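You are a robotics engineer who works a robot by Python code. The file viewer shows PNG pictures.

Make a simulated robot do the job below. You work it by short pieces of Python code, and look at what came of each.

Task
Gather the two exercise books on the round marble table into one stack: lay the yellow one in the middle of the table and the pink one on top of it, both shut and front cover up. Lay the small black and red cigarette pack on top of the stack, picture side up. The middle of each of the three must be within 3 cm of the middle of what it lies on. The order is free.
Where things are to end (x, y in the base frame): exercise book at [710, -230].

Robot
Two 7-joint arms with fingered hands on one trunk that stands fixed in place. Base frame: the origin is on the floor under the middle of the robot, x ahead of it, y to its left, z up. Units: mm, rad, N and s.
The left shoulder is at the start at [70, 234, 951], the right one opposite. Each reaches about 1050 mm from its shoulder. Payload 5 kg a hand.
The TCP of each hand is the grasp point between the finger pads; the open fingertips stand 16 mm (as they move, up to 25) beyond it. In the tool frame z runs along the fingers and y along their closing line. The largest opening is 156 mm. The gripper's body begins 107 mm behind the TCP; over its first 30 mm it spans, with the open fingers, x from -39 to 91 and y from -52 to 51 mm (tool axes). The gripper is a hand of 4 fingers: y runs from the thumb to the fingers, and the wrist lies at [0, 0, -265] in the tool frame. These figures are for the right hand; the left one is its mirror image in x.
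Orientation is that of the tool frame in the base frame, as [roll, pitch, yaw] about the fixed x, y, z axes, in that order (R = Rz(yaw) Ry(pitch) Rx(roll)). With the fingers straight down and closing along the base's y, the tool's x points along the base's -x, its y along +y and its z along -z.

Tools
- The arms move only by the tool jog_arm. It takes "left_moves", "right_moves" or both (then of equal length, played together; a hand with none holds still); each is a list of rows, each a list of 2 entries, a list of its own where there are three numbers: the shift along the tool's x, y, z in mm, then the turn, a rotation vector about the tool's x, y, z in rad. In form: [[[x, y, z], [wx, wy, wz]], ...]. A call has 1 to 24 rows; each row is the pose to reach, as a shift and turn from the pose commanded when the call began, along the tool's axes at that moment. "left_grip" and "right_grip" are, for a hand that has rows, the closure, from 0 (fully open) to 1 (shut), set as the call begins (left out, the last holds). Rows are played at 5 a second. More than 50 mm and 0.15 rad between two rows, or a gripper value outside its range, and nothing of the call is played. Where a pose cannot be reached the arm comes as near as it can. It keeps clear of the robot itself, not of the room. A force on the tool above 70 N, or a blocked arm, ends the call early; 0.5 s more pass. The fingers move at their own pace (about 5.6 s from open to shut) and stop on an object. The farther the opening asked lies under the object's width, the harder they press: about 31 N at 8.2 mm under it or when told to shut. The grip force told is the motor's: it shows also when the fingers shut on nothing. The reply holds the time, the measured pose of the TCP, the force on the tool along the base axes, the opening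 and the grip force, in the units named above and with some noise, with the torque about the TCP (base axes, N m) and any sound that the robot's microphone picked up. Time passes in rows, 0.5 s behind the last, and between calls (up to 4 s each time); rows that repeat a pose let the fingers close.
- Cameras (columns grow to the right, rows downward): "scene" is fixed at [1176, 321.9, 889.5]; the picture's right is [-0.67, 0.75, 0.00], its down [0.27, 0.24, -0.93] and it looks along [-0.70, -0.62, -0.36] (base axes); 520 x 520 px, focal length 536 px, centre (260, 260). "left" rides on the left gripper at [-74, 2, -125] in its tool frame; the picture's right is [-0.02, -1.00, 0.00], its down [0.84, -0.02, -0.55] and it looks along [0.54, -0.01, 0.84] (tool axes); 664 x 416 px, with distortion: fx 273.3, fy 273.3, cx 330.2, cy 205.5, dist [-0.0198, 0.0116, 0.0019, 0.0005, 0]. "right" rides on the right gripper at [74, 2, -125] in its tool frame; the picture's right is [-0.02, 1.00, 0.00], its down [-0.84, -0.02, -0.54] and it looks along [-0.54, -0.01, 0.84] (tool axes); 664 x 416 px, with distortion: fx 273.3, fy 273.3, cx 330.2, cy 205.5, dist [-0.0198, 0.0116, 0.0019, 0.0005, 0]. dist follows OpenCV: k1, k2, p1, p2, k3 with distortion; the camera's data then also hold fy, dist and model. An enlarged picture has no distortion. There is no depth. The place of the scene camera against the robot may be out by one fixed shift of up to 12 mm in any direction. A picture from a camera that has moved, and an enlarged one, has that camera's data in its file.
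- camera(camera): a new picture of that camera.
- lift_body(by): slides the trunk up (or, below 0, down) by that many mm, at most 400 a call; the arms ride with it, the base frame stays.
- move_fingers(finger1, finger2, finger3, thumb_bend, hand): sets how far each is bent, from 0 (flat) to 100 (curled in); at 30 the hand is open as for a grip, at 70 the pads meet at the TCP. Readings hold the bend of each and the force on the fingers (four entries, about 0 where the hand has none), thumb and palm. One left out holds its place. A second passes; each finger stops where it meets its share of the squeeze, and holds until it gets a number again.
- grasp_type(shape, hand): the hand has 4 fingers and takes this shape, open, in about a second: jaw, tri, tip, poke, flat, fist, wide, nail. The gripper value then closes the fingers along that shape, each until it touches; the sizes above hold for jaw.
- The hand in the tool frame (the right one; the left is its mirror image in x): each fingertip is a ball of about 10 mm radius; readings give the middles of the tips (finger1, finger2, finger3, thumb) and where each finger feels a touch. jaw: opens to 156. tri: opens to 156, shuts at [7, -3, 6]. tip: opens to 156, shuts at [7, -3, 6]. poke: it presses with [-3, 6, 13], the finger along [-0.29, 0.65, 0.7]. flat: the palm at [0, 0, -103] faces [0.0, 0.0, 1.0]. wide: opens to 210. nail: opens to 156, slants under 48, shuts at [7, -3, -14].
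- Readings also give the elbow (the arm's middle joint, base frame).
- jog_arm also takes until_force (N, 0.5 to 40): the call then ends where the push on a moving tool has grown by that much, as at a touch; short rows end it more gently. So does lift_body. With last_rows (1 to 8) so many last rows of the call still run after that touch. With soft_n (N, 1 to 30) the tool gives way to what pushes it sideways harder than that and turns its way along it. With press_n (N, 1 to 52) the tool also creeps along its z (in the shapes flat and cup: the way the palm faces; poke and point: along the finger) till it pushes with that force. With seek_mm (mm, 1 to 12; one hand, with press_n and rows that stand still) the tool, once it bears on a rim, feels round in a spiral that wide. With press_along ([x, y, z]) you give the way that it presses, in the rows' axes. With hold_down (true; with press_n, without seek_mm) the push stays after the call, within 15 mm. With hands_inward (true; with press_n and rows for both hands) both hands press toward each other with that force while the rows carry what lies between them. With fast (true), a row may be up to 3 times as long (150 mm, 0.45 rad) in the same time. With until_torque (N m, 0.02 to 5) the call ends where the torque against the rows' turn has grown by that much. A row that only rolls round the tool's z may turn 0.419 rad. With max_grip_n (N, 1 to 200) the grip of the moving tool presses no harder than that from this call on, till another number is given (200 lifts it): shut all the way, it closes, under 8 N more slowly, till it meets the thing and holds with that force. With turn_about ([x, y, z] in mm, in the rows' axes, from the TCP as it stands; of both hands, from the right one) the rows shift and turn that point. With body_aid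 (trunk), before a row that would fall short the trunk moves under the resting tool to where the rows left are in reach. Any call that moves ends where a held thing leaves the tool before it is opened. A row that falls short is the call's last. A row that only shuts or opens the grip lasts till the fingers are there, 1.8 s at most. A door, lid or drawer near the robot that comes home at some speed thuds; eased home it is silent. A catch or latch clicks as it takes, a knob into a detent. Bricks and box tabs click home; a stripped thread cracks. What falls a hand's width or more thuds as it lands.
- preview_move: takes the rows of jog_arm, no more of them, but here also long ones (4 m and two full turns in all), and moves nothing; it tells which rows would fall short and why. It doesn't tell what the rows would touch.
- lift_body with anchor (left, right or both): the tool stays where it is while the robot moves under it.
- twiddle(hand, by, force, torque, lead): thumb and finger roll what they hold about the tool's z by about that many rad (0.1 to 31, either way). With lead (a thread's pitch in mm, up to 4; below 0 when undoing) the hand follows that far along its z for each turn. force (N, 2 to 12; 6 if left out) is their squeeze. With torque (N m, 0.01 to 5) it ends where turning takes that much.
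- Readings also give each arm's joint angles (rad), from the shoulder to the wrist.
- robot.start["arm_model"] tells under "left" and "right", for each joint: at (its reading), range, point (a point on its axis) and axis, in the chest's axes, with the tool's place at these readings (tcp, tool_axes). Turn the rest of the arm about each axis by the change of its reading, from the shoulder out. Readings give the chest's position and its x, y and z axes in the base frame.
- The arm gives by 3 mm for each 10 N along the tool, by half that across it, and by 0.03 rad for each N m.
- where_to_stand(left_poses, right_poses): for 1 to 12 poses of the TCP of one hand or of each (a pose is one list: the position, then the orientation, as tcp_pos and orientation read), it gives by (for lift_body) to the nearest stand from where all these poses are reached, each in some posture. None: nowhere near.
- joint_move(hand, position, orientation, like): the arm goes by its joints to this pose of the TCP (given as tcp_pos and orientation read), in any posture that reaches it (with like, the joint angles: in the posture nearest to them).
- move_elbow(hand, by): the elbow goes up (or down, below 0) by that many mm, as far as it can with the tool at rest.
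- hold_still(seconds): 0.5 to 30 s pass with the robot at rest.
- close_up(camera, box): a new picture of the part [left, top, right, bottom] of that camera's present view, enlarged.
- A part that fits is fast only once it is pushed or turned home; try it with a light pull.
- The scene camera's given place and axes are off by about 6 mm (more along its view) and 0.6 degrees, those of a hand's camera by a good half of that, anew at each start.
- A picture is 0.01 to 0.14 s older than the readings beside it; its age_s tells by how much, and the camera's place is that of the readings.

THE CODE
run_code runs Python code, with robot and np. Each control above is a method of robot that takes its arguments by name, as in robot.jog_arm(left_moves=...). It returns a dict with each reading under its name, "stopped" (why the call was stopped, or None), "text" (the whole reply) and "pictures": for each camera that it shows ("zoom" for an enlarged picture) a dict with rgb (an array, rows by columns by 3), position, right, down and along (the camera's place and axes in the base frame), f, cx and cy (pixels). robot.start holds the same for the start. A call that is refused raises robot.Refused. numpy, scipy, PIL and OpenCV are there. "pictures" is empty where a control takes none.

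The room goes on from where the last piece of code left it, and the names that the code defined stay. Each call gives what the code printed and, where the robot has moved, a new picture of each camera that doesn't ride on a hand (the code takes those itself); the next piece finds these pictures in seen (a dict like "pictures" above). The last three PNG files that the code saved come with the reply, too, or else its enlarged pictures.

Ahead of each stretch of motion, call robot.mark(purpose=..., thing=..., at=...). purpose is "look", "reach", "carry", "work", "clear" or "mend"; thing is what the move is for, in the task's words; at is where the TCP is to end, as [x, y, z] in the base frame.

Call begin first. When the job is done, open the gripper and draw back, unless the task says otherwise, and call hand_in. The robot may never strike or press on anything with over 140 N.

Request:
begin()

```text
The code runs in /workdir/runs/start0.
time: 0.0
left_tcp_pos: [639.3, 106.9, 774.9]
left_orientation: [-3.14, -0.001, -3.141]
left_ft_force: [0.7, -0.3, -1.2]
left_torque: [0.01, 0.0, -0.02]
left_width: 155.8
left_grip_force: 0.0
left_shape: jaw
left_bend: [30.0, 30.0, 30.0, 30.0]
left_finger forces: [0.1, 0.1, 0.0, 0.0, 0.0, 0.0]
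left_fingertips: [[-21.7, 88.1, 6.2], [21.9, 87.7, 6.0], [21.6, -88.4, 6.0], [-22.4, -88.1, 5.8]]
left_joint angles: [1.658, 0.667, -1.494, 1.438, -1.52, 1.709, -0.792]
left_elbow: [367.0, 423.6, 979.2]
right_tcp_pos: [535.1, -496.5, 688.4]
right_orientation: [-3.141, -0.001, -3.141]
right_ft_force: [0.6, -0.4, 0.2]
right_torque: [0.03, -0.03, 0.0]
right_width: 155.6
right_grip_force: 0.0
right_shape: jaw
right_bend: [30.0, 30.0, 30.0, 30.0]
right_finger forces: [0.0, 0.0, 0.1, 0.0, 0.1, 0.1]
right_fingertips: [[22.1, 86.6, 6.9], [-21.4, 87.6, 5.7], [-21.8, -86.7, 5.2], [22.1, -86.5, 6.2]]
right_joint angles: [0.291, 1.354, -0.129, 1.649, -1.768, 1.751, 1.676]
right_elbow: [125.3, -575.3, 885.7]
trunk travel left (down, up): [-337.0, 603.0]
chest position: [0.0, -0.2, 950.9]
chest axes: [[1.0, 0.0002, -0.0002], [-0.0002, 1.0, 0.0001], [0.0002, -0.0001, 1.0]]
at 0 s; pictures: scene
```

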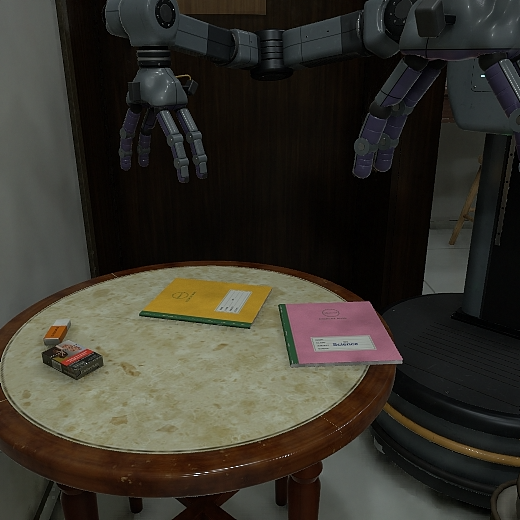

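```python
from PIL import Image
import json
print(robot.start.keys())
print(robot.start['arm_model'])
def save(p,name,scale=1):
    im=Image.fromarray(p['rgb'].astype(np.uint8))
    if scale!=1: im=im.resize((int(im.width*scale),int(im.height*scale)),Image.LANCZOS)
    im.save(name)
L0=robot.camera(camera='left')['pictures']['left']
R0=robot.camera(camera='right')['pictures']['right']
S0=robot.camera(camera='scene')['pictures']['scene']
for p in (L0,R0,S0): print({k:v for k,v in p.items() if k!='rgb'})
save(L0,'l.png',2);save(R0,'r.png',2);save(S0,'s.png',2)
```

```text
dict_keys(['stopped', 'text', 'time', 'left_tcp_pos', 'left_orientation', 'left_ft_force', 'left_torque', 'left_width', 'left_grip_force', 'left_shape', 'left_bend', 'left_finger forces', 'left_fingertips', 'left_joint angles', 'left_elbow', 'right_tcp_pos', 'right_orientation', 'right_ft_force', 'right_torque', 'right_width', 'right_grip_force', 'right_shape', 'right_bend', 'right_finger forces', 'right_fingertips', 'right_joint angles', 'right_elbow', 'trunk travel left (down, up)', 'chest position', 'chest axes', 'pictures', 'arm_model'])
{'left': {'at': [1.65736, 0.66602, -1.4933, 1.43728, -1.51948, 1.7092, -0.7929], 'range': [[-1.15192, 2.96706], [-0.40143, 2.56563], [-2.56563, 2.56563], [0.03491, 2.51327], [-2.86234, 2.86234], [-2.00713, 2.00713], [-3.00197, 3.00197]], 'point': [[69.9, 157.1, 0.1], [69.9, 233.7, 0.1], [152.4, 298.9, 7.2], [365.0, 425.1, 28.2], [483.3, 354.7, 48.6], [638.6, 106.7, 88.4], [638.6, 106.6, 33.4]], 'axis': [[0.0, -1.0, 0.0001], [-0.0866, 0.0001, 0.9962], [-0.7833, -0.6179, -0.068], [0.1339, -0.061, -0.9891], [-0.7058, 0.6947, -0.1384], [0.7016, 0.7126, -0.0009], [0.0002, 0.001, 1.0]], 'slides': [False, False, False, False, False, False, False], 'tcp': [638.5, 106.4, -176.2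], 'tool_axes': [[-1.0, -0.0002, 0.0002], [-0.0002, 1.0, -0.001], [-0.0002, -0.001, -1.0]]}, 'right': {'at': [0.2906, 1.35438, -0.12863, 1.64846, -1.76784, 1.75126, 1.67587], 'range': [[-1.15192, 2.96706], [-0.40143, 2.56563], [-2.56563, 2.56563], [0.03491, 2.51327], [-2.86234, 2.86234], [-2.00713, 2.00713], [-3.00197, 3.00197]], 'point': [[69.9, -156.9, 0.1], [69.9, -233.5, 0.1], [76.3, -336.4, -21.6], [123.9, -575.8, -66.8], [260.7, -593.7, -48.8], [534.7, -496.5, 2.9], [534.7, -496.5, -52.1]], 'axis': [[0.0, -1.0, 0.0001], [-0.958, 0.0, -0.2867], [0.0616, -0.9767, -0.2057], [-0.1547, -0.2129, 0.9647], [0.9783, 0.1033, 0.1797], [-0.105, 0.9945, -0.0003], [0.0003, -0.0003, -1.0]], 'slides': [False, False, False, False, False, False, False], 'tcp': [534.8, -496.6, -261.8], 'tool_axes': [[-1.0, -0.0001, -0.0003], [-0.0001, 1.0, -0.0003], [0.0003, -0.0003, -1.0]]}}
{'position': array([712.3, 107.1, 900.1]), 'right': array([ 0.0238, -0.9997,  0.0021]), 'down': array([-0.8392, -0.0187,  0.5434]), 'along': array([-0.5432, -0.0148, -0.8395]), 'f': 273.3, 'cx': 330.2, 'cy': 205.5, 'fy': 273.3, 'dist': array([-0.0198,  0.0116,  0.0019,  0.0005,  0.    ]), 'model': 'radial', 'age_s': 0.037}
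{'position': array([ 460.8, -495. ,  813.7]), 'right': array([ 2.260e-02,  9.997e-01, -4.000e-04]), 'down': array([ 0.8377, -0.0187,  0.5457]), 'along': array([ 0.5456, -0.0127, -0.838 ]), 'f': 273.3, 'cx': 330.2, 'cy': 205.5, 'fy': 273.3, 'dist': array([-0.0198,  0.0116,  0.0019,  0.0005,  0.    ]), 'model': 'radial', 'age_s': 0.054}
{'position': array([1176. ,  321.9,  889.5]), 'right': array([-0.6658,  0.7462,  0.    ]), 'down': array([ 0.2694,  0.2404, -0.9325]), 'along': array([-0.6958, -0.6208, -0.3611]), 'f': 536.2, 'cx': 260.0, 'cy': 260.0, 'age_s': 0.024}
at 0 s; pictures: l.png, r.png, s.png
```

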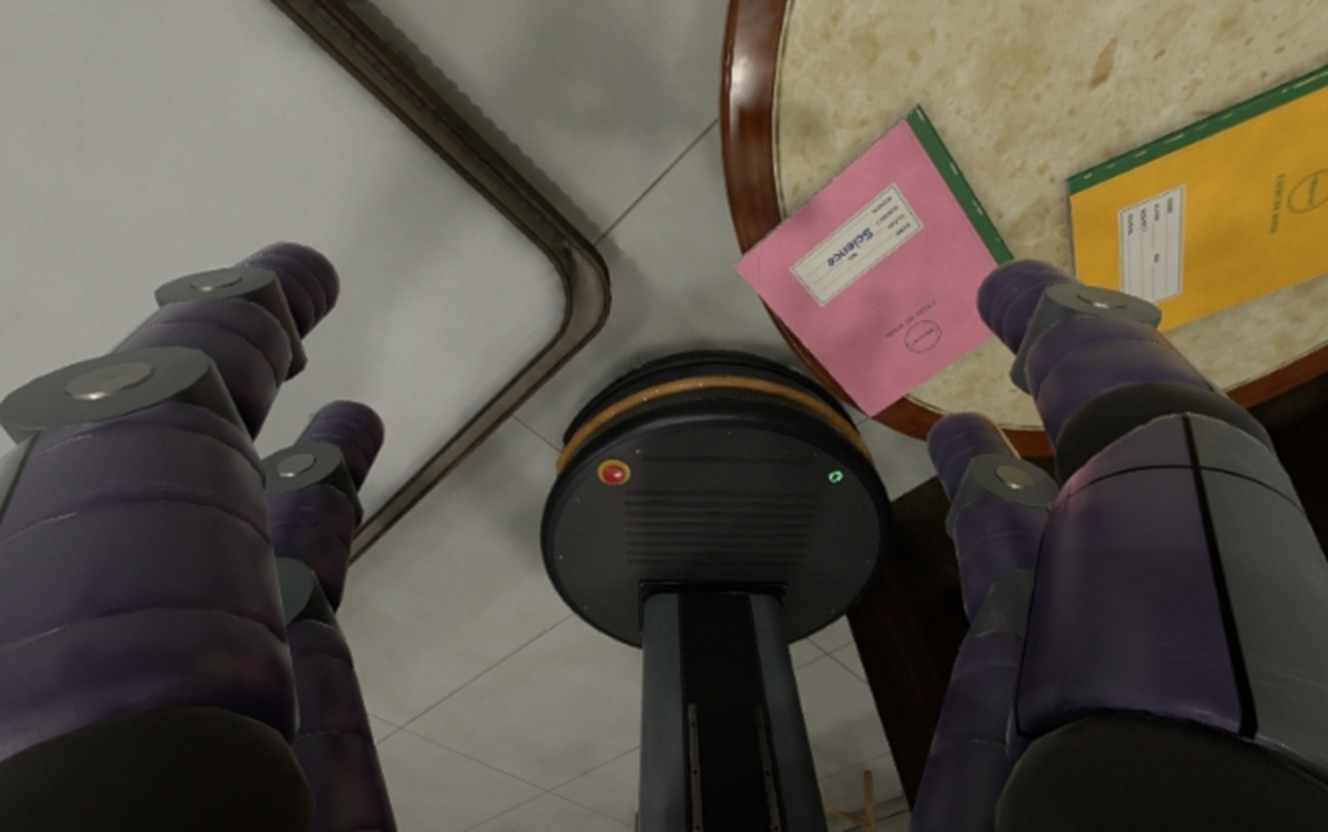

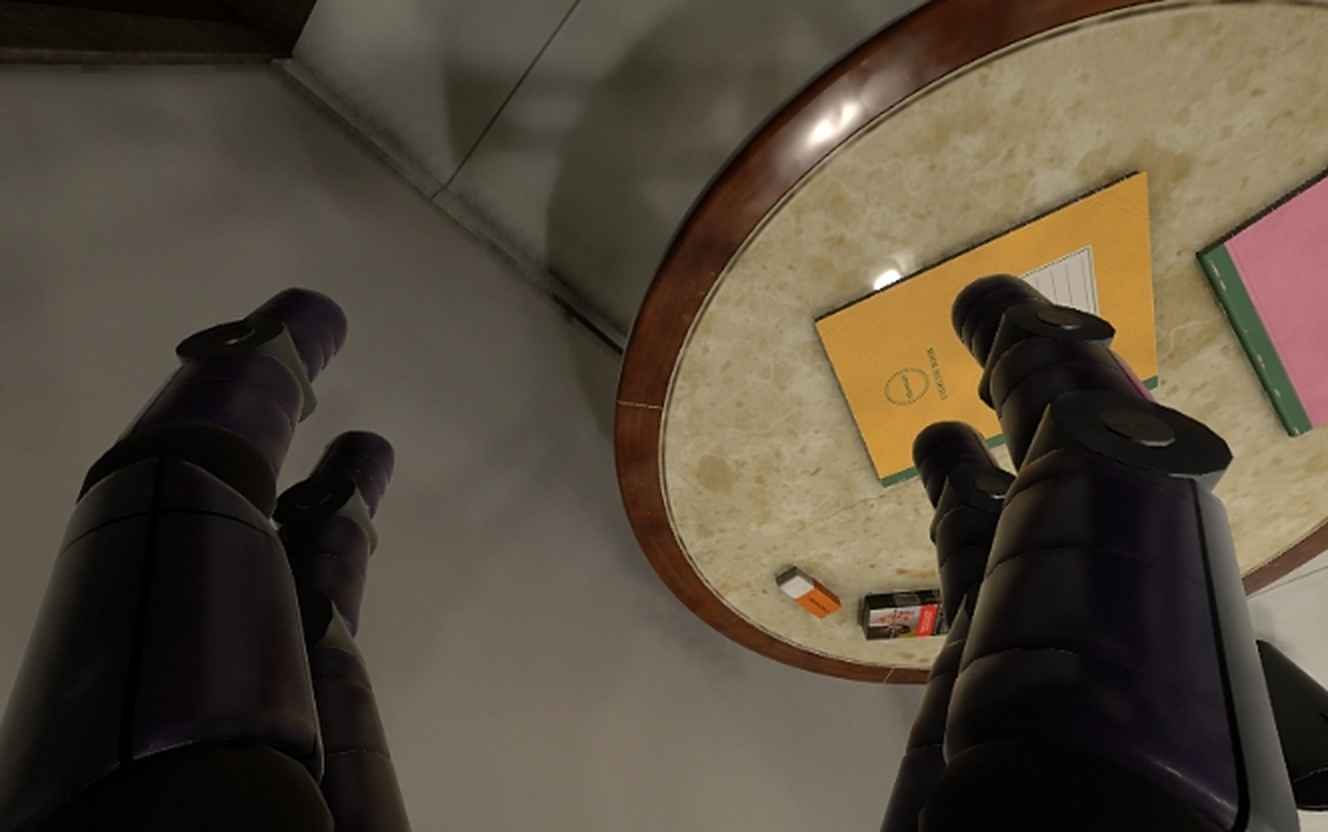

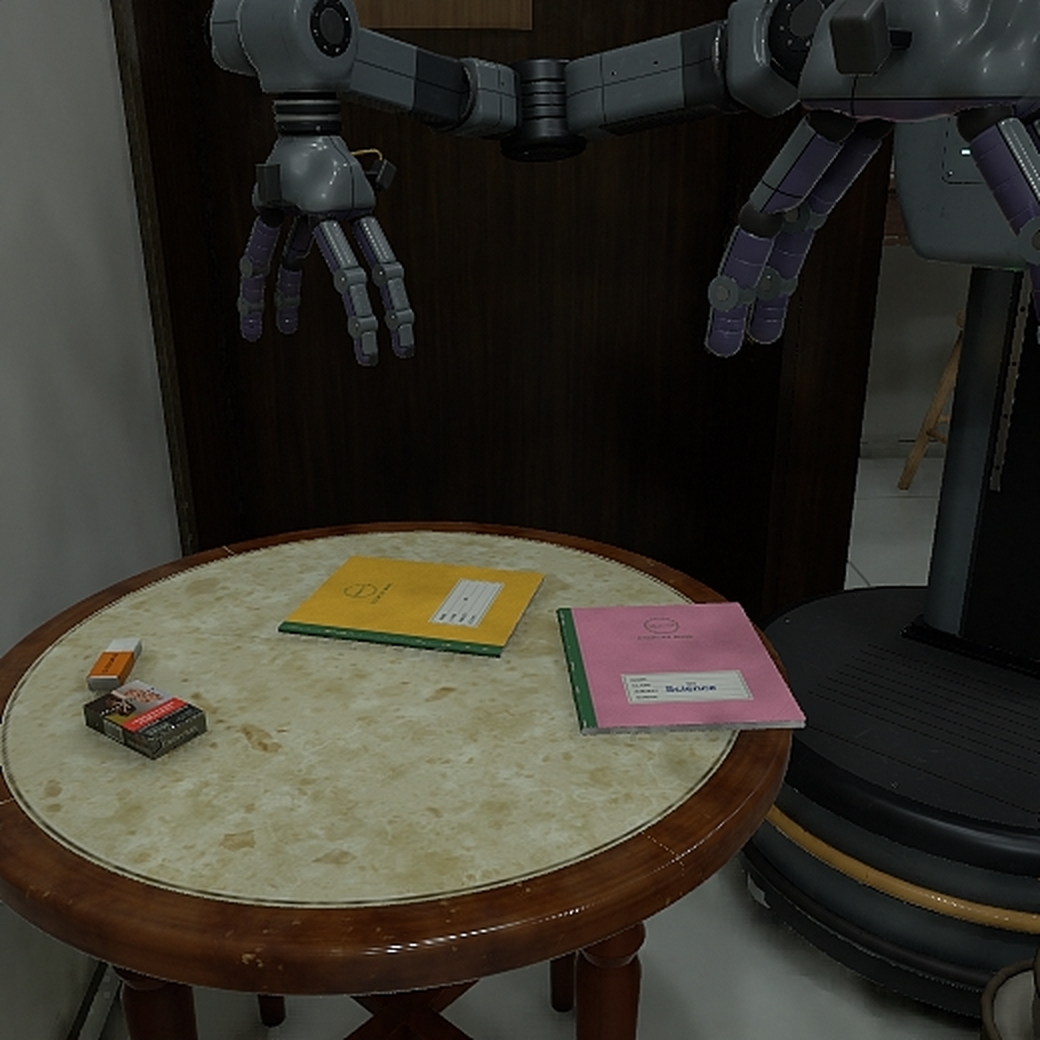

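```python
def zoom(cam,box,name=None):
    p=robot.close_up(camera=cam,box=box)['pictures']['zoom']
    if name: save(p,name)
    return p
Zp=zoom('scene',[270,270,410,410],'zp.png')
Zy=zoom('scene',[130,230,280,380],'zy.png')
Zc=zoom('scene',[25,300,115,390],'zc.png')
print(Zp['rgb'].shape,{k:v for k,v in Zp.items() if k!='rgb'})
for p,n in ((Zp,'zp.png'),(Zy,'zy.png'),(Zc,'zc.png')): save(p,n,2)
```

```text
(520, 520, 3) {'position': array([1176. ,  321.9,  889.5]), 'right': array([-0.6658,  0.7462,  0.    ]), 'down': array([ 0.2694,  0.2404, -0.9325]), 'along': array([-0.6958, -0.6208, -0.3611]), 'f': 1991.5, 'cx': -37.1, 'cy': -37.1, 'age_s': 0.024}
at 0 s; pictures: zp.png, zy.png, zc.png
```

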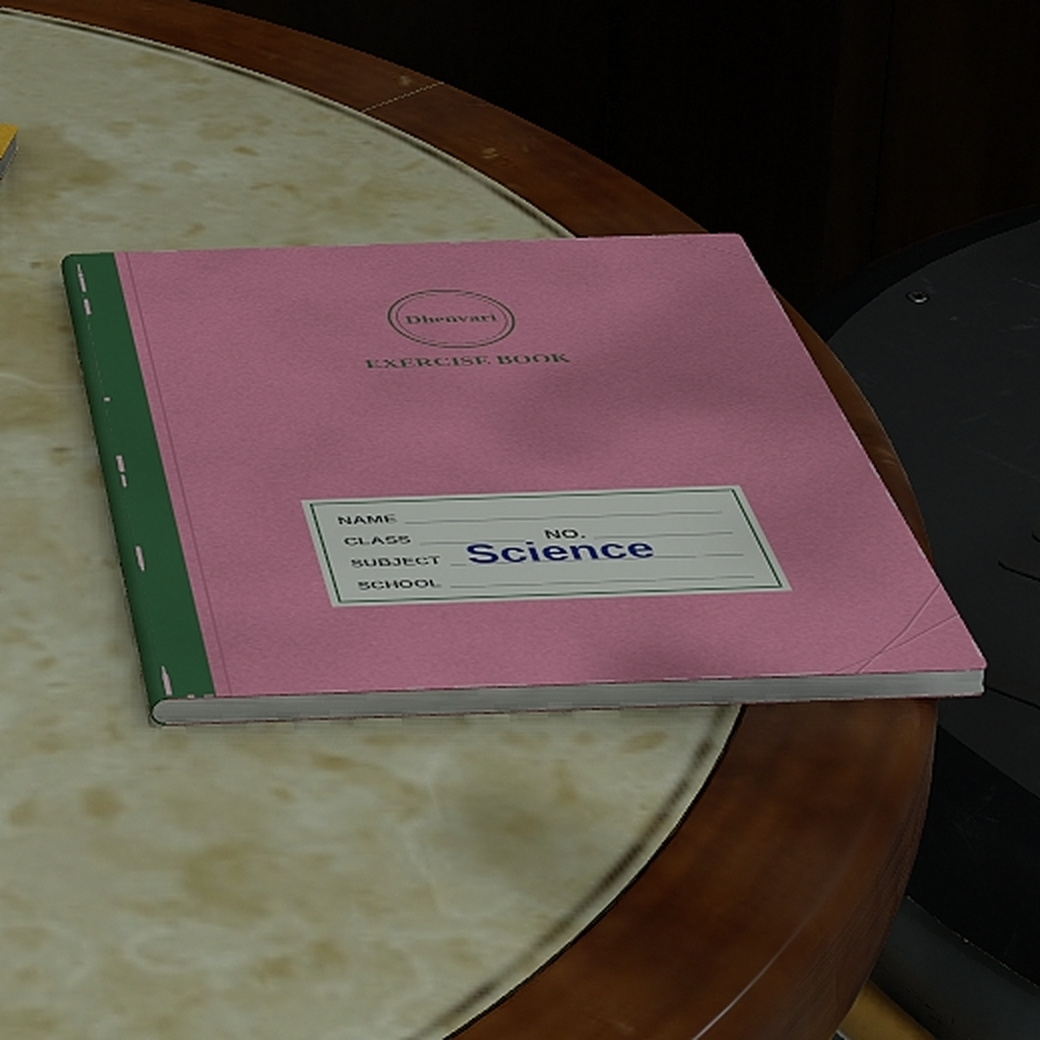

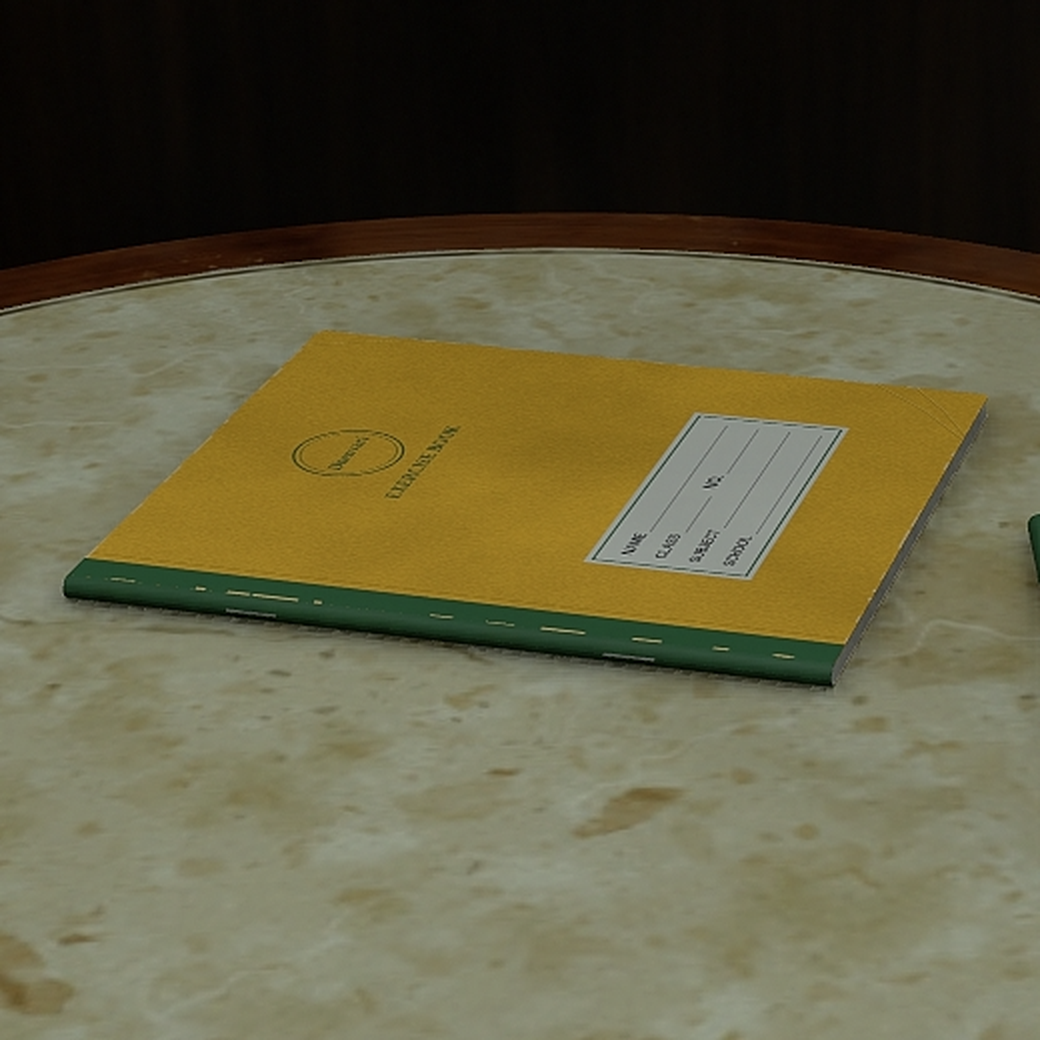

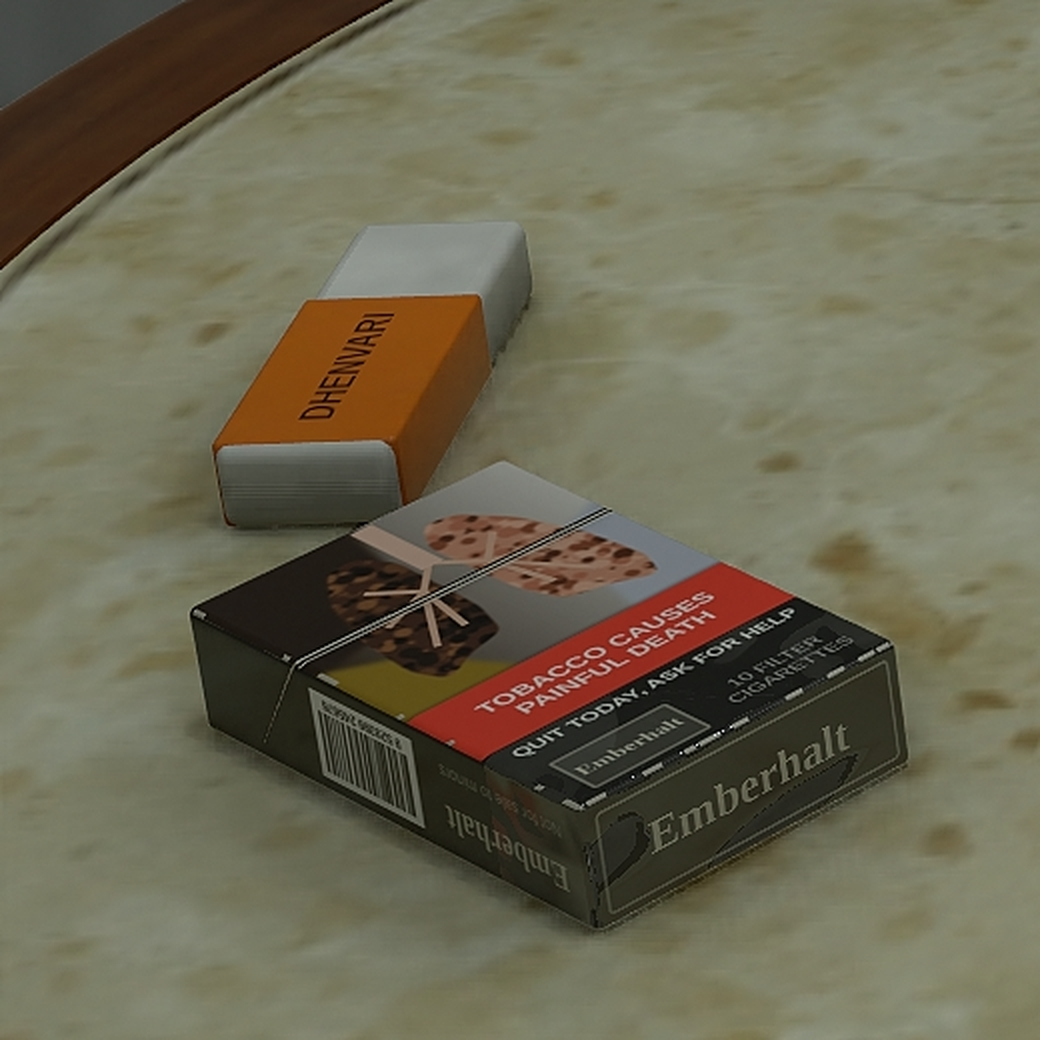

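```python
ZLp=zoom('left',[350,40,530,220]); ZLy=zoom('left',[500,10,664,174]); ZRy=zoom('right',[395,70,664,330])
for p,n in ((ZLp,'a.png'),(ZLy,'b.png'),(ZRy,'c.png')):
    print(p['rgb'].shape,{k:v for k,v in p.items() if k!='rgb'}); save(p,n,2)
```

```text
(415, 664, 3) {'position': array([712.3, 107.1, 900.1]), 'right': array([ 0.0238, -0.9997,  0.0021]), 'down': array([-0.8392, -0.0187,  0.5434]), 'along': array([-0.5432, -0.0148, -0.8395]), 'f': 622.7, 'cx': 79.5, 'cy': 381.9, 'age_s': 0.037}
(415, 664, 3) {'position': array([712.3, 107.1, 900.1]), 'right': array([ 0.0238, -0.9997,  0.0021]), 'down': array([-0.8392, -0.0187,  0.5434]), 'along': array([-0.5432, -0.0148, -0.8395]), 'f': 682.6, 'cx': -183.2, 'cy': 494.5, 'age_s': 0.037}
(415, 664, 3) {'position': array([ 460.8, -495. ,  813.7]), 'right': array([ 2.260e-02,  9.997e-01, -4.000e-04]), 'down': array([ 0.8377, -0.0187,  0.5457]), 'along': array([ 0.5456, -0.0127, -0.838 ]), 'f': 432.8, 'cx': 126.7, 'cy': 217.2, 'age_s': 0.054}
at 0 s; pictures: a.png, b.png, c.png
```

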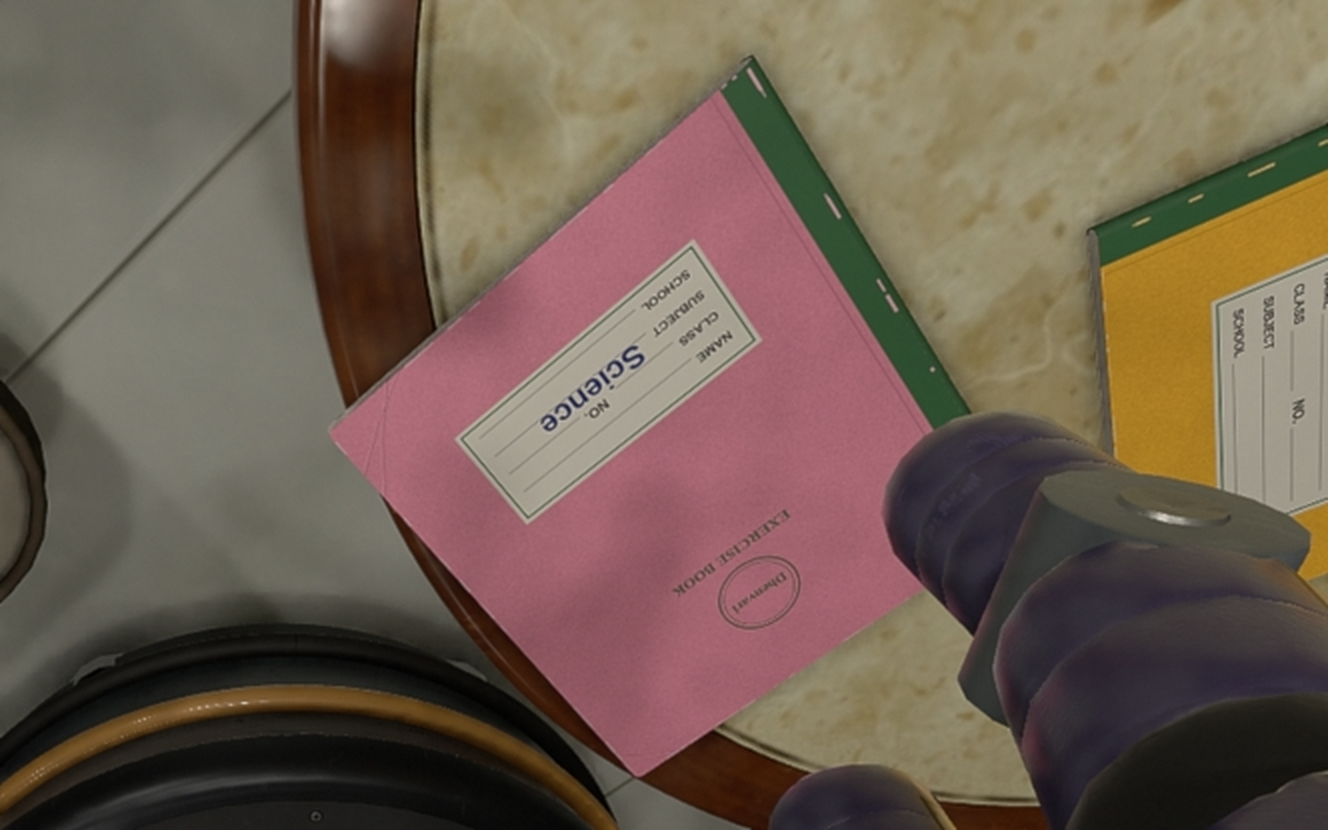

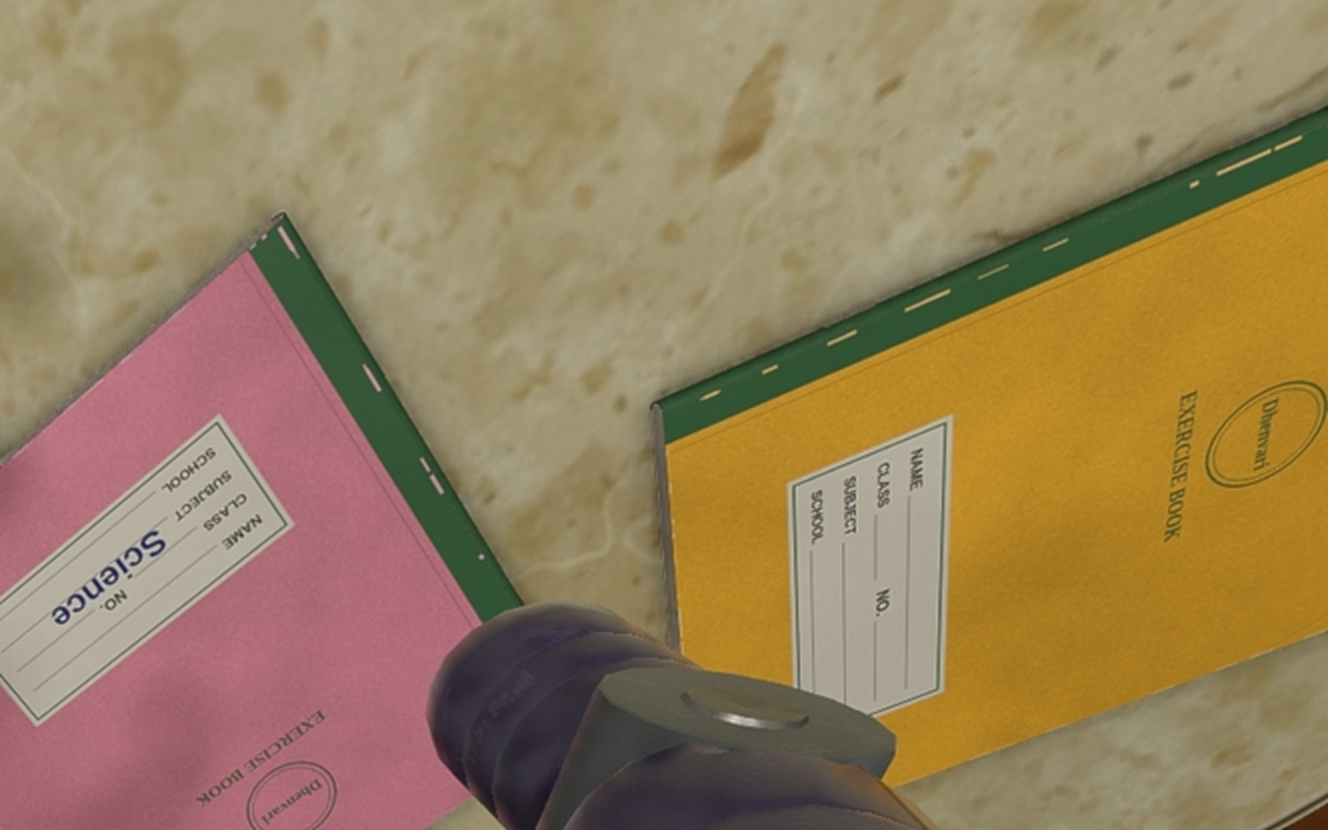

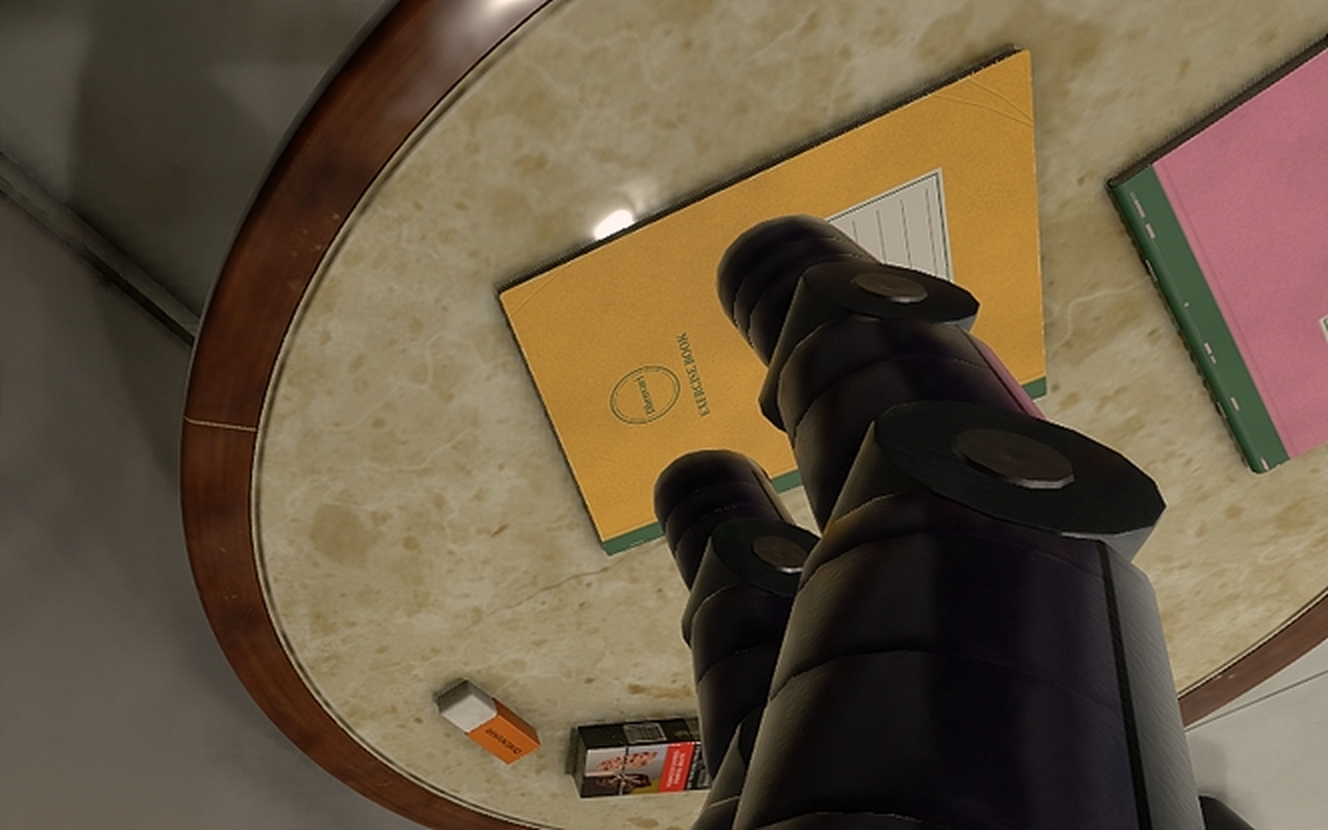

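```python
import cv2
from scipy.spatial.transform import Rotation as Rot
np.set_printoptions(precision=2,suppress=True)
def ray(p,u,v,s=1):
    u=u/s;v=v/s
    x=(u-p['cx'])/p['f'];y=(v-p['cy'])/p.get('fy',p['f'])
    if 'dist' in p:
        K=np.array([[p['f'],0,p['cx']],[0,p['fy'],p['cy']],[0,0,1.]])
        x,y=cv2.undistortPoints(np.array([[[u,v]]],float),K,np.array(p['dist'],float))[0,0]
    d=p['along']+x*p['right']+y*p['down']
    return np.array(p['position'],float),d/np.linalg.norm(d)
def tri(rs):
    A=np.zeros((3,3));b=np.zeros(3)
    for o,d in rs:
        M=np.eye(3)-np.outer(d,d);A+=M;b+=M@o
    X=np.linalg.solve(A,b)
    return X,np.array([np.linalg.norm(np.cross(X-o,d)) for o,d in rs])
def onz(p,u,v,z,s=1):
    o,d=ray(p,u,v,s);return o+d*(z-o[2])/d[2]
def proj(p,X,s=1):
    d=np.array(X,float)-p['position']; z=d@p['along'];x=d@p['right']/z;y=d@p['down']/z
    if 'dist' in p:
        k1,k2,p1,p2,k3=p['dist'];r2=x*x+y*y;c=1+k1*r2+k2*r2*r2
        x,y=x*c+2*p1*x*y+p2*(r2+2*x*x),y*c+p1*(r2+2*y*y)+2*p2*x*y
    return np.array([(p['cx']+p['f']*x)*s,(p['cy']+p['f']*y)*s])
F={
'P_spine_bot':[(Zp,155,700),(ZLp,752,58),(ZRy,1258,474)],
'P_spine_top':[(Zp,64,256),(ZRy,1110,184)],
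'P_fore_bot':[(Zp,987,667),(ZLp,329,432)],
'P_fore_top':[(Zp,739,233),(ZLp,639,777)],
'P_lab1':[(Zp,301,500),(ZLp,762,341)],
'P_lab2':[(Zp,331,606),(ZLp,694,239)],
'P_lab3':[(Zp,792,590),(ZLp,454,439)],
'P_lab4':[(Zp,739,485),(ZLp,527,524)],
'Y_spine_bot':[(Zy,834,670),(ZLy,658,404),(ZRy,1046,394)],
'Y_spine_top':[(Zy,65,580),(ZRy,609,556)],
'Y_fore_top':[(Zy,322,329),(ZRy,499,294)],
'Y_fore_bot':[(Zy,988,394),(ZRy,1029,49)],
'Y_lab1':[(Zy,583,562),(ZLy,953,415)],
'Y_lab2':[(Zy,752,579),(ZLy,786,482)],
'Y_lab3':[(Zy,849,428),(ZRy,942,168)],
'Y_lab4':[(Zy,694,412),(ZLy,944,693)],
'C_1':[(Zc,503,461),(ZRy,587,751)],
'C_2':[(Zc,191,609),(ZRy,581,797)],
}
for k,v in F.items():
    X,e=tri([ray(p,u,w,2) for p,u,w in v]);print(k,X,e)
print(tri([ray(*a,2) for a in F['P_spine_bot'][1:]]),tri([ray(*a,2) for a in F['Y_spine_bot'][1:]]))
```

```text
P_spine_bot [692.47 -57.5  504.03] [2.13 1.27 1.05]
P_spine_top [ 561.92 -186.52  501.98] [1.28 1.28]
P_fore_bot [584.79  49.53 505.13] [1.26 1.26]
P_fore_top [453.06 -81.53 503.36] [2.09 2.09]
P_lab1 [616.15 -81.59 504.11] [1.93 1.93]
P_lab2 [645.23 -52.83 504.58] [1.76 1.76]
P_lab3 [583.22   8.73 504.4 ] [1.27 1.27]
P_lab4 [554.55 -20.11 504.17] [1.54 1.54]
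Y_spine_bot [ 649.98 -170.36  503.72] [2.66 2.51 0.3 ]
Y_spine_top [ 734.18 -332.23  502.06] [1.94 1.94]
Y_fore_top [ 599.43 -401.74  501.92] [1.73 1.73]
Y_fore_bot [ 515.75 -238.44  503.19] [0.66 0.66]
Y_lab1 [ 649.37 -250.1   504.25] [3.27 3.27]
Y_lab2 [ 631.26 -213.01  505.11] [2.91 2.91]
Y_lab3 [ 554.64 -251.03  503.13] [0.8 0.8]
Y_lab4 [ 571.52 -291.07  503.76] [3.28 3.28]
C_1 [ 862.23 -322.2   513.41] [2.56 2.56]
C_2 [ 904.08 -317.96  513.08] [2.18 2.18]
(array([692.9 , -58.74, 504.21]), array([0.03, 0.03])) (array([ 650.3 , -171.98,  504.67]), array([0.9, 0.9]))
at 0 s; pictures: none, as the robot has not moved
```

```python
def topview(p,z,x0=380,x1=1040,y0=-560,y1=110,s=1.5):
    xs=np.arange(x1,x0,-1/s);ys=np.arange(y1,y0,-1/s)
    X,Y=np.meshgrid(xs,ys,indexing='ij')
    P=np.stack([X,Y,np.full_like(X,z)],-1).reshape(-1,3)
    uv=proj(p,P)
    im=cv2.remap(p['rgb'].astype(np.uint8),(uv[0]-.5).reshape(X.shape).astype(np.float32),(uv[1]-.5).reshape(X.shape).astype(np.float32),cv2.INTER_CUBIC)
    return im
def grid(im,x0=380,x1=1040,y0=-560,y1=110,s=1.5,st=50):
    im=im.copy()
    for x in range(int(np.ceil(x0/st))*st,x1,st):
        r=int((x1-x)*s);cv2.line(im,(0,r),(im.shape[1],r),(0,200,255),1);cv2.putText(im,str(x),(2,r-2),0,.4,(255,255,255))
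    for y in range(int(np.ceil(y0/st))*st,y1,st):
        c=int((y1-y)*s);cv2.line(im,(c,0),(c,im.shape[0]),(0,200,255),1);cv2.putText(im,str(y),(c+2,12),0,.4,(255,255,255))
    return im
Zt=zoom('scene',[0,110,410,520])
Image.fromarray(grid(topview(Zt,499))).save('a.png')
Ze=zoom('scene',[345,330,415,400]);save(Ze,'b.png',2)
Zh=zoom('scene',[95,50,235,190]);
Image.fromarray((255*(Zh['rgb']/255.)**.6).astype(np.uint8)).resize((1040,1040),Image.LANCZOS).save('c.png')
def circ(P):
    P=np.array(P)[:,:2];A=np.c_[2*P,np.ones(len(P))];s=np.linalg.lstsq(A,(P**2).sum(1),rcond=None)[0]
    r=np.sqrt(s[2]+s[0]**2+s[1]**2);return s[:2],r,np.linalg.norm(P-s[:2],axis=1)-r
inner=[onz(ZRy,u,v,499,2) for u,v in [(553,0),(256,430),(252,520),(500,829),(1180,697),(1327,590)]]+[onz(ZLp,u,v,499,2) for u,v in [(421,0),(415,150),(436,328),(715,729),(960,803)]]
print(circ(inner))
outer=[onz(ZLp,u,v,490,2) for u,v in [(298,0),(293,100),(312,280),(345,405),(385,500),(500,670),(625,768)]]+[onz(ZRy,u,v,490,2) for u,v in [(185,420),(181,490),(392,0)]]
print(circ(outer),[np.hypot(o[0]-710,o[1]+230).round(1) for o in outer])
print('pack',[onz(Zc,u,v,513.5,2) for u,v in [(503,461),(191,609),(585,812),(894,644)]])
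print('packR',[onz(ZRy,u,v,513.5,2) for u,v in [(587,751),(581,797),(700,741),(704,789)]])
print('eraser',[onz(Zc,u,v,511,2) for u,v in [(213,445),(397,439),(522,222),(364,225)]])
print('eraserR',[onz(ZRy,u,v,511,2) for u,v in [(509,766),(540,745),(471,692),(440,713)]])
```

```text
(array([ 712.5 , -235.23]), np.float64(269.3456930941322), array([-0.43, -1.45, -3.08,  4.84, -1.49, -2.95,  0.01,  0.34,  0.53,
        1.15,  2.43]))
(array([ 709.4 , -233.71]), np.float64(300.65863482665037), array([ 0.02,  0.92,  0.29, -0.3 , -0.9 , -0.2 , -0.12, -0.88,  0.04,
        1.12])) [np.float64(297.0), np.float64(298.0), np.float64(297.5), np.float64(297.2), np.float64(296.9), np.float64(298.4), np.float64(299.2), np.float64(303.5), np.float64(304.4), np.float64(304.9)]
pack [array([ 861.77, -318.34,  513.5 ]), array([ 903.94, -313.95,  513.5 ]), array([ 896.19, -241.18,  513.5 ]), array([ 853.9 , -246.29,  513.5 ])]
packR [array([ 865.43, -323.06,  513.5 ]), array([ 906.53, -318.78,  513.5 ]), array([ 858.32, -263.9 ,  513.5 ]), array([ 900.62, -250.78,  513.5 ])]
eraser [array([ 881.33, -352.75,  511.  ]), array([ 865.53, -337.27,  511.  ]), array([ 825.03, -378.25,  511.  ]), array([ 839.31, -392.97,  511.  ])]
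eraserR [array([ 880.97, -362.51,  511.  ]), array([ 863.1 , -348.16,  511.  ]), array([ 819.44, -390.6 ,  511.  ]), array([ 835.53, -405.08,  511.  ])]
at 0 s; pictures: a.png, b.png, c.png
```

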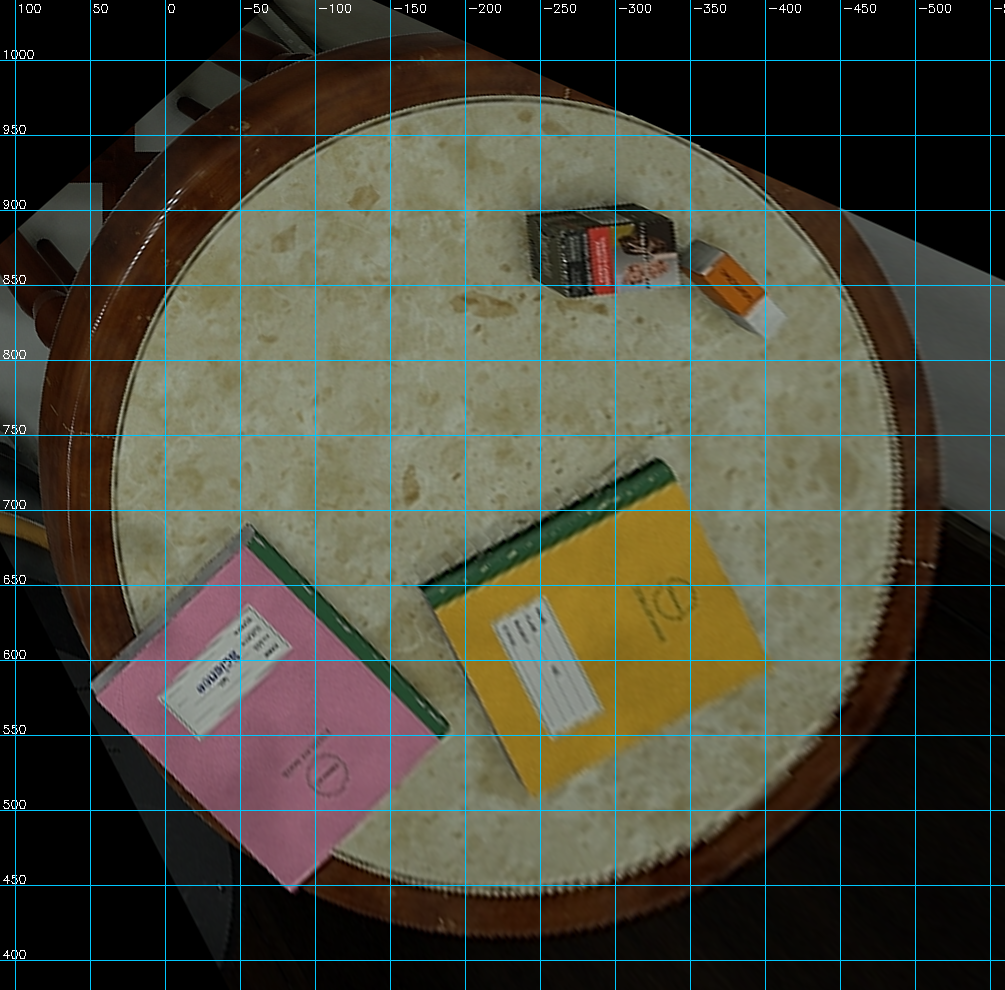

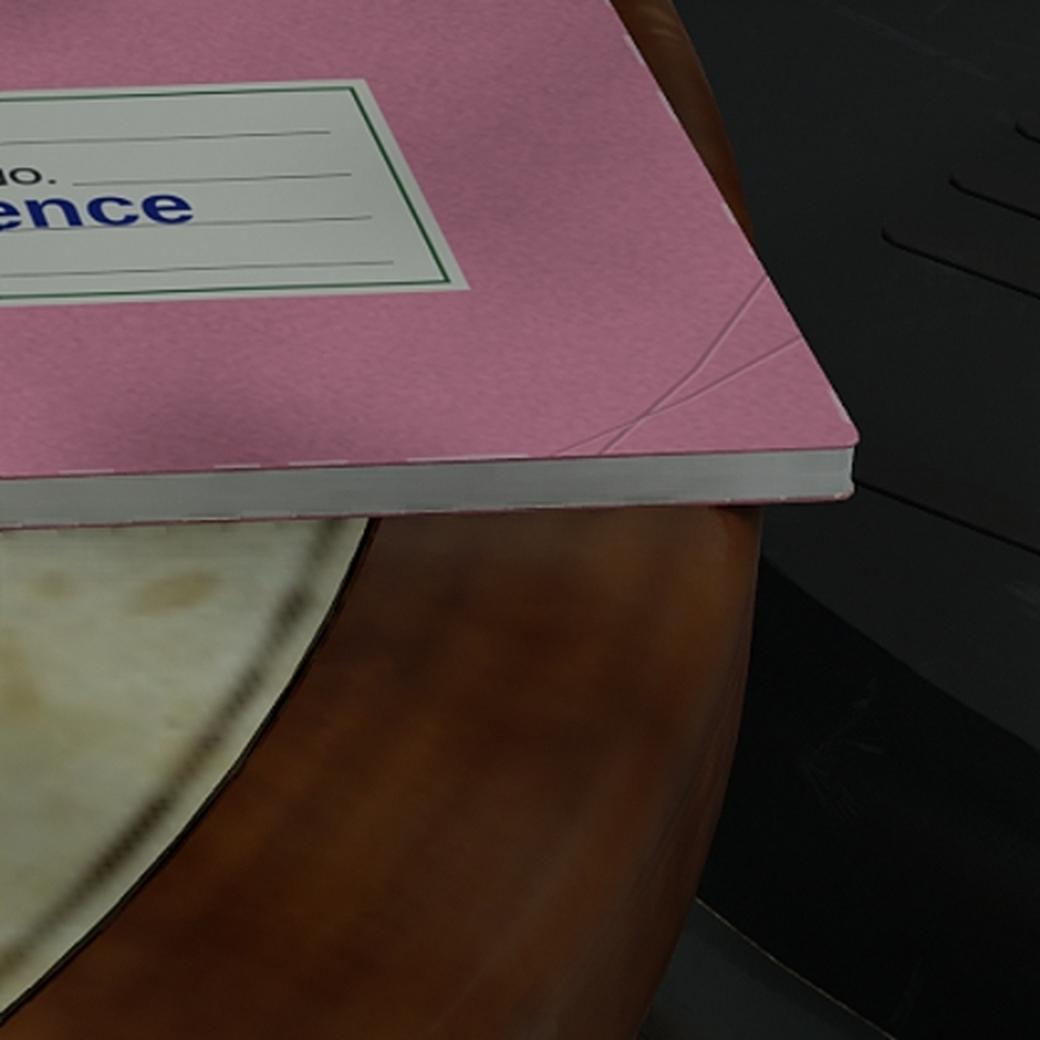

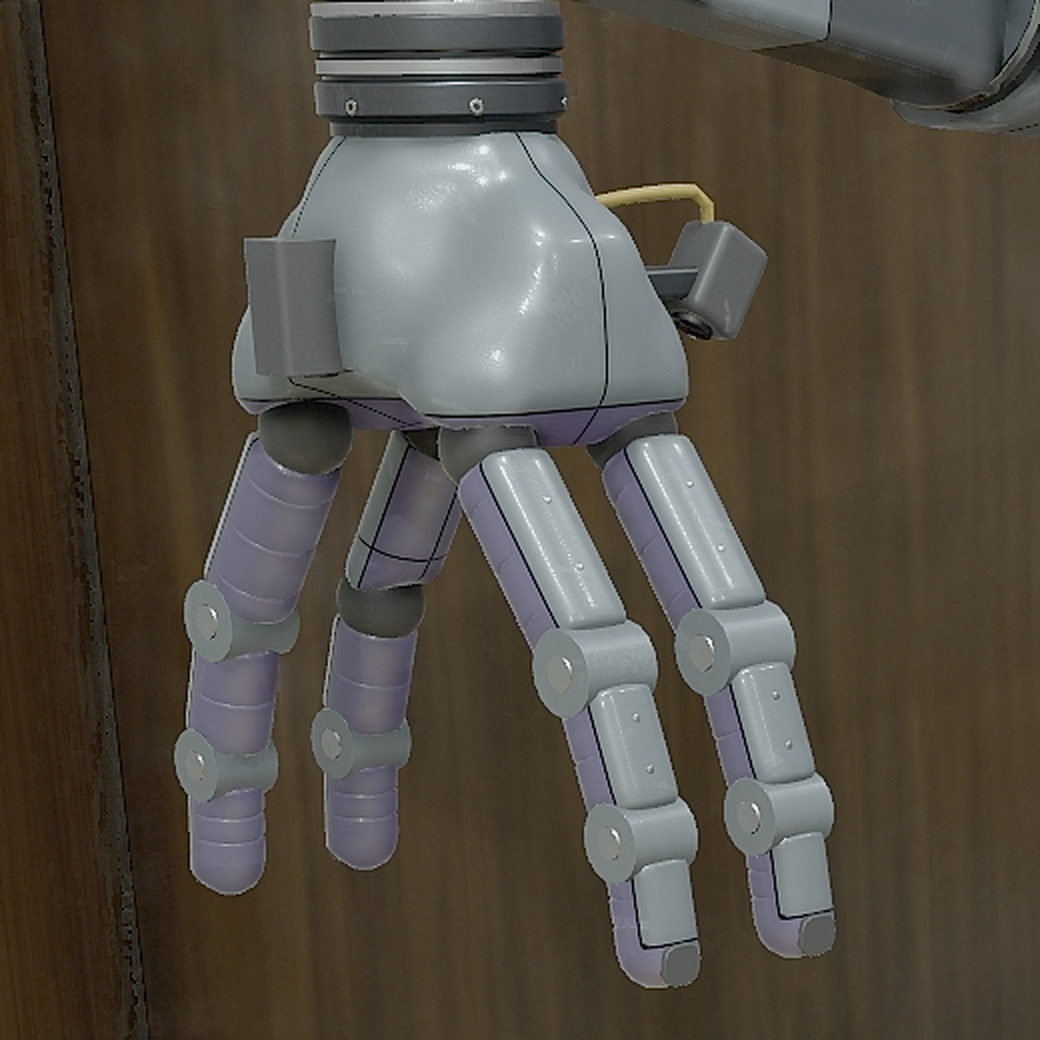

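```python
from scipy.interpolate import CubicSpline
from scipy.spatial.transform import Slerp
last=robot.start
def meas(h,r=None):
    r=r or last
    return np.array(r[h+'_tcp_pos'],float),Rot.from_euler('xyz',r[h+'_orientation'])
cmd={h:meas(h) for h in('left','right')}
RD=Rot.from_matrix(np.diag([-1,1,-1.]))
def Rz(d): return Rot.from_euler('z',d,degrees=True)
def down(yaw): return Rz(yaw)*RD
def side(fore,tilt):
    # fingers point opposite to direction 'fore' (deg), tilted down by tilt; tool y is down
    u=np.array([np.cos(np.radians(fore)),np.sin(np.radians(fore)),0]);c,s=np.cos(np.radians(tilt)),np.sin(np.radians(tilt))
    z=-u*c+np.array([0,0,-s]);y=u*s+np.array([0,0,-c]);return Rot.from_matrix(np.c_[np.cross(y,z),y,z])
def udir(a): return np.array([np.cos(np.radians(a)),np.sin(np.radians(a)),0])
def rows(h,poses):
    p0,R0=cmd[h]
    return [[R0.inv().apply(np.array(p,float)-p0).tolist(),(R0.inv()*R).as_rotvec().tolist()] for p,R in poses]
def ease(n,a=0.25):
    t=(np.arange(n)+.5)/n;v=np.minimum(1,np.minimum(t/a,(1-t)/a));s=np.cumsum(v);return s/s[-1]
def bez(pts,n,R0,R1,rend=1.0,rstart=0.0,a=.25):
    pts=np.array(pts,float);T=np.linspace(0,1,400)[:,None]
    from math import comb
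    k=len(pts)-1;C=sum(comb(k,i)*T**i*(1-T)**(k-i)*pts[i] for i in range(k+1))
    L=np.r_[0,np.cumsum(np.linalg.norm(np.diff(C,axis=0),axis=1))];L/=max(L[-1],1e-9)
    sl=Slerp([0,1],Rot.concatenate([R0,R1]))
    return [(np.array([np.interp(s,L,C[:,j]) for j in range(3)]),sl(float(np.clip((s-rstart)/(rend-rstart),0,1)))) for s in ease(n,a)]
def steps(h,poses):
    P=[cmd[h]]+list(poses)
    return round(max(np.linalg.norm(a[0]-b[0]) for a,b in zip(P,P[1:])),1),round(max((a[1].inv()*b[1]).magnitude() for a,b in zip(P,P[1:])),3)
def show(h,r=None):
    r=r or last
    print(h,{k[len(h)+1:]:(np.array(v).tolist() if not isinstance(v,str) else v) for k,v in r.items() if k.startswith(h+'_')})
def go(left=None,right=None,**kw):
    global last
    a={}
    if left is not None:a['left_moves']=rows('left',left)
    if right is not None:a['right_moves']=rows('right',right)
    last=robot.jog_arm(**a,**kw)
    for h,P in(('left',left),('right',right)):
        if P is None: continue
        cmd[h]=meas(h) if (last['stopped'] or 'press_n' in kw) else (np.array(P[-1][0],float),P[-1][1])
    print(last['text']);print('stopped:',last['stopped'])
    return last
def tilted(yaw,t): return Rz(yaw)*Rot.from_euler('y',-t,degrees=True)*RD
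planR=[([625,-287,540],down(27.4)),([625,-287,523],down(27.4)),([710,-230,523],down(-25)),([650,-160,560],down(-25)),([587,-83,523],down(-25)),([552,-48,523],down(-25)),([700,-250,620],down(0)),([875,-281,515],tilted(6,22)),([706,-230,526],tilted(6,22))]
print(robot.preview_move(right_moves=rows('right',planR))['text'])
planL=[([440,65,505],side(135,5)),([495,8,501],side(135,5)),([520,-20,580],side(140,10))]
print(robot.preview_move(left_moves=rows('left',planL+[([654,-204,555],side(155,20)),([654,-204,535],side(155,50))]))['text'])
```

```text
every row is in reach
right fingertips at the last pose, as now bent (base frame): [[679.0, -146.0, 513.0], [720.0, -141.0, 530.0], [738.0, -314.0, 530.0], [697.0, -319.0, 513.0]]
every row is in reach
left fingertips at the last pose, as now bent (base frame): [[605.0, -158.0, 474.0], [587.0, -197.0, 474.0], [709.0, -254.0, 587.0], [727.0, -215.0, 587.0]]
at 0 s; pictures: scene
```

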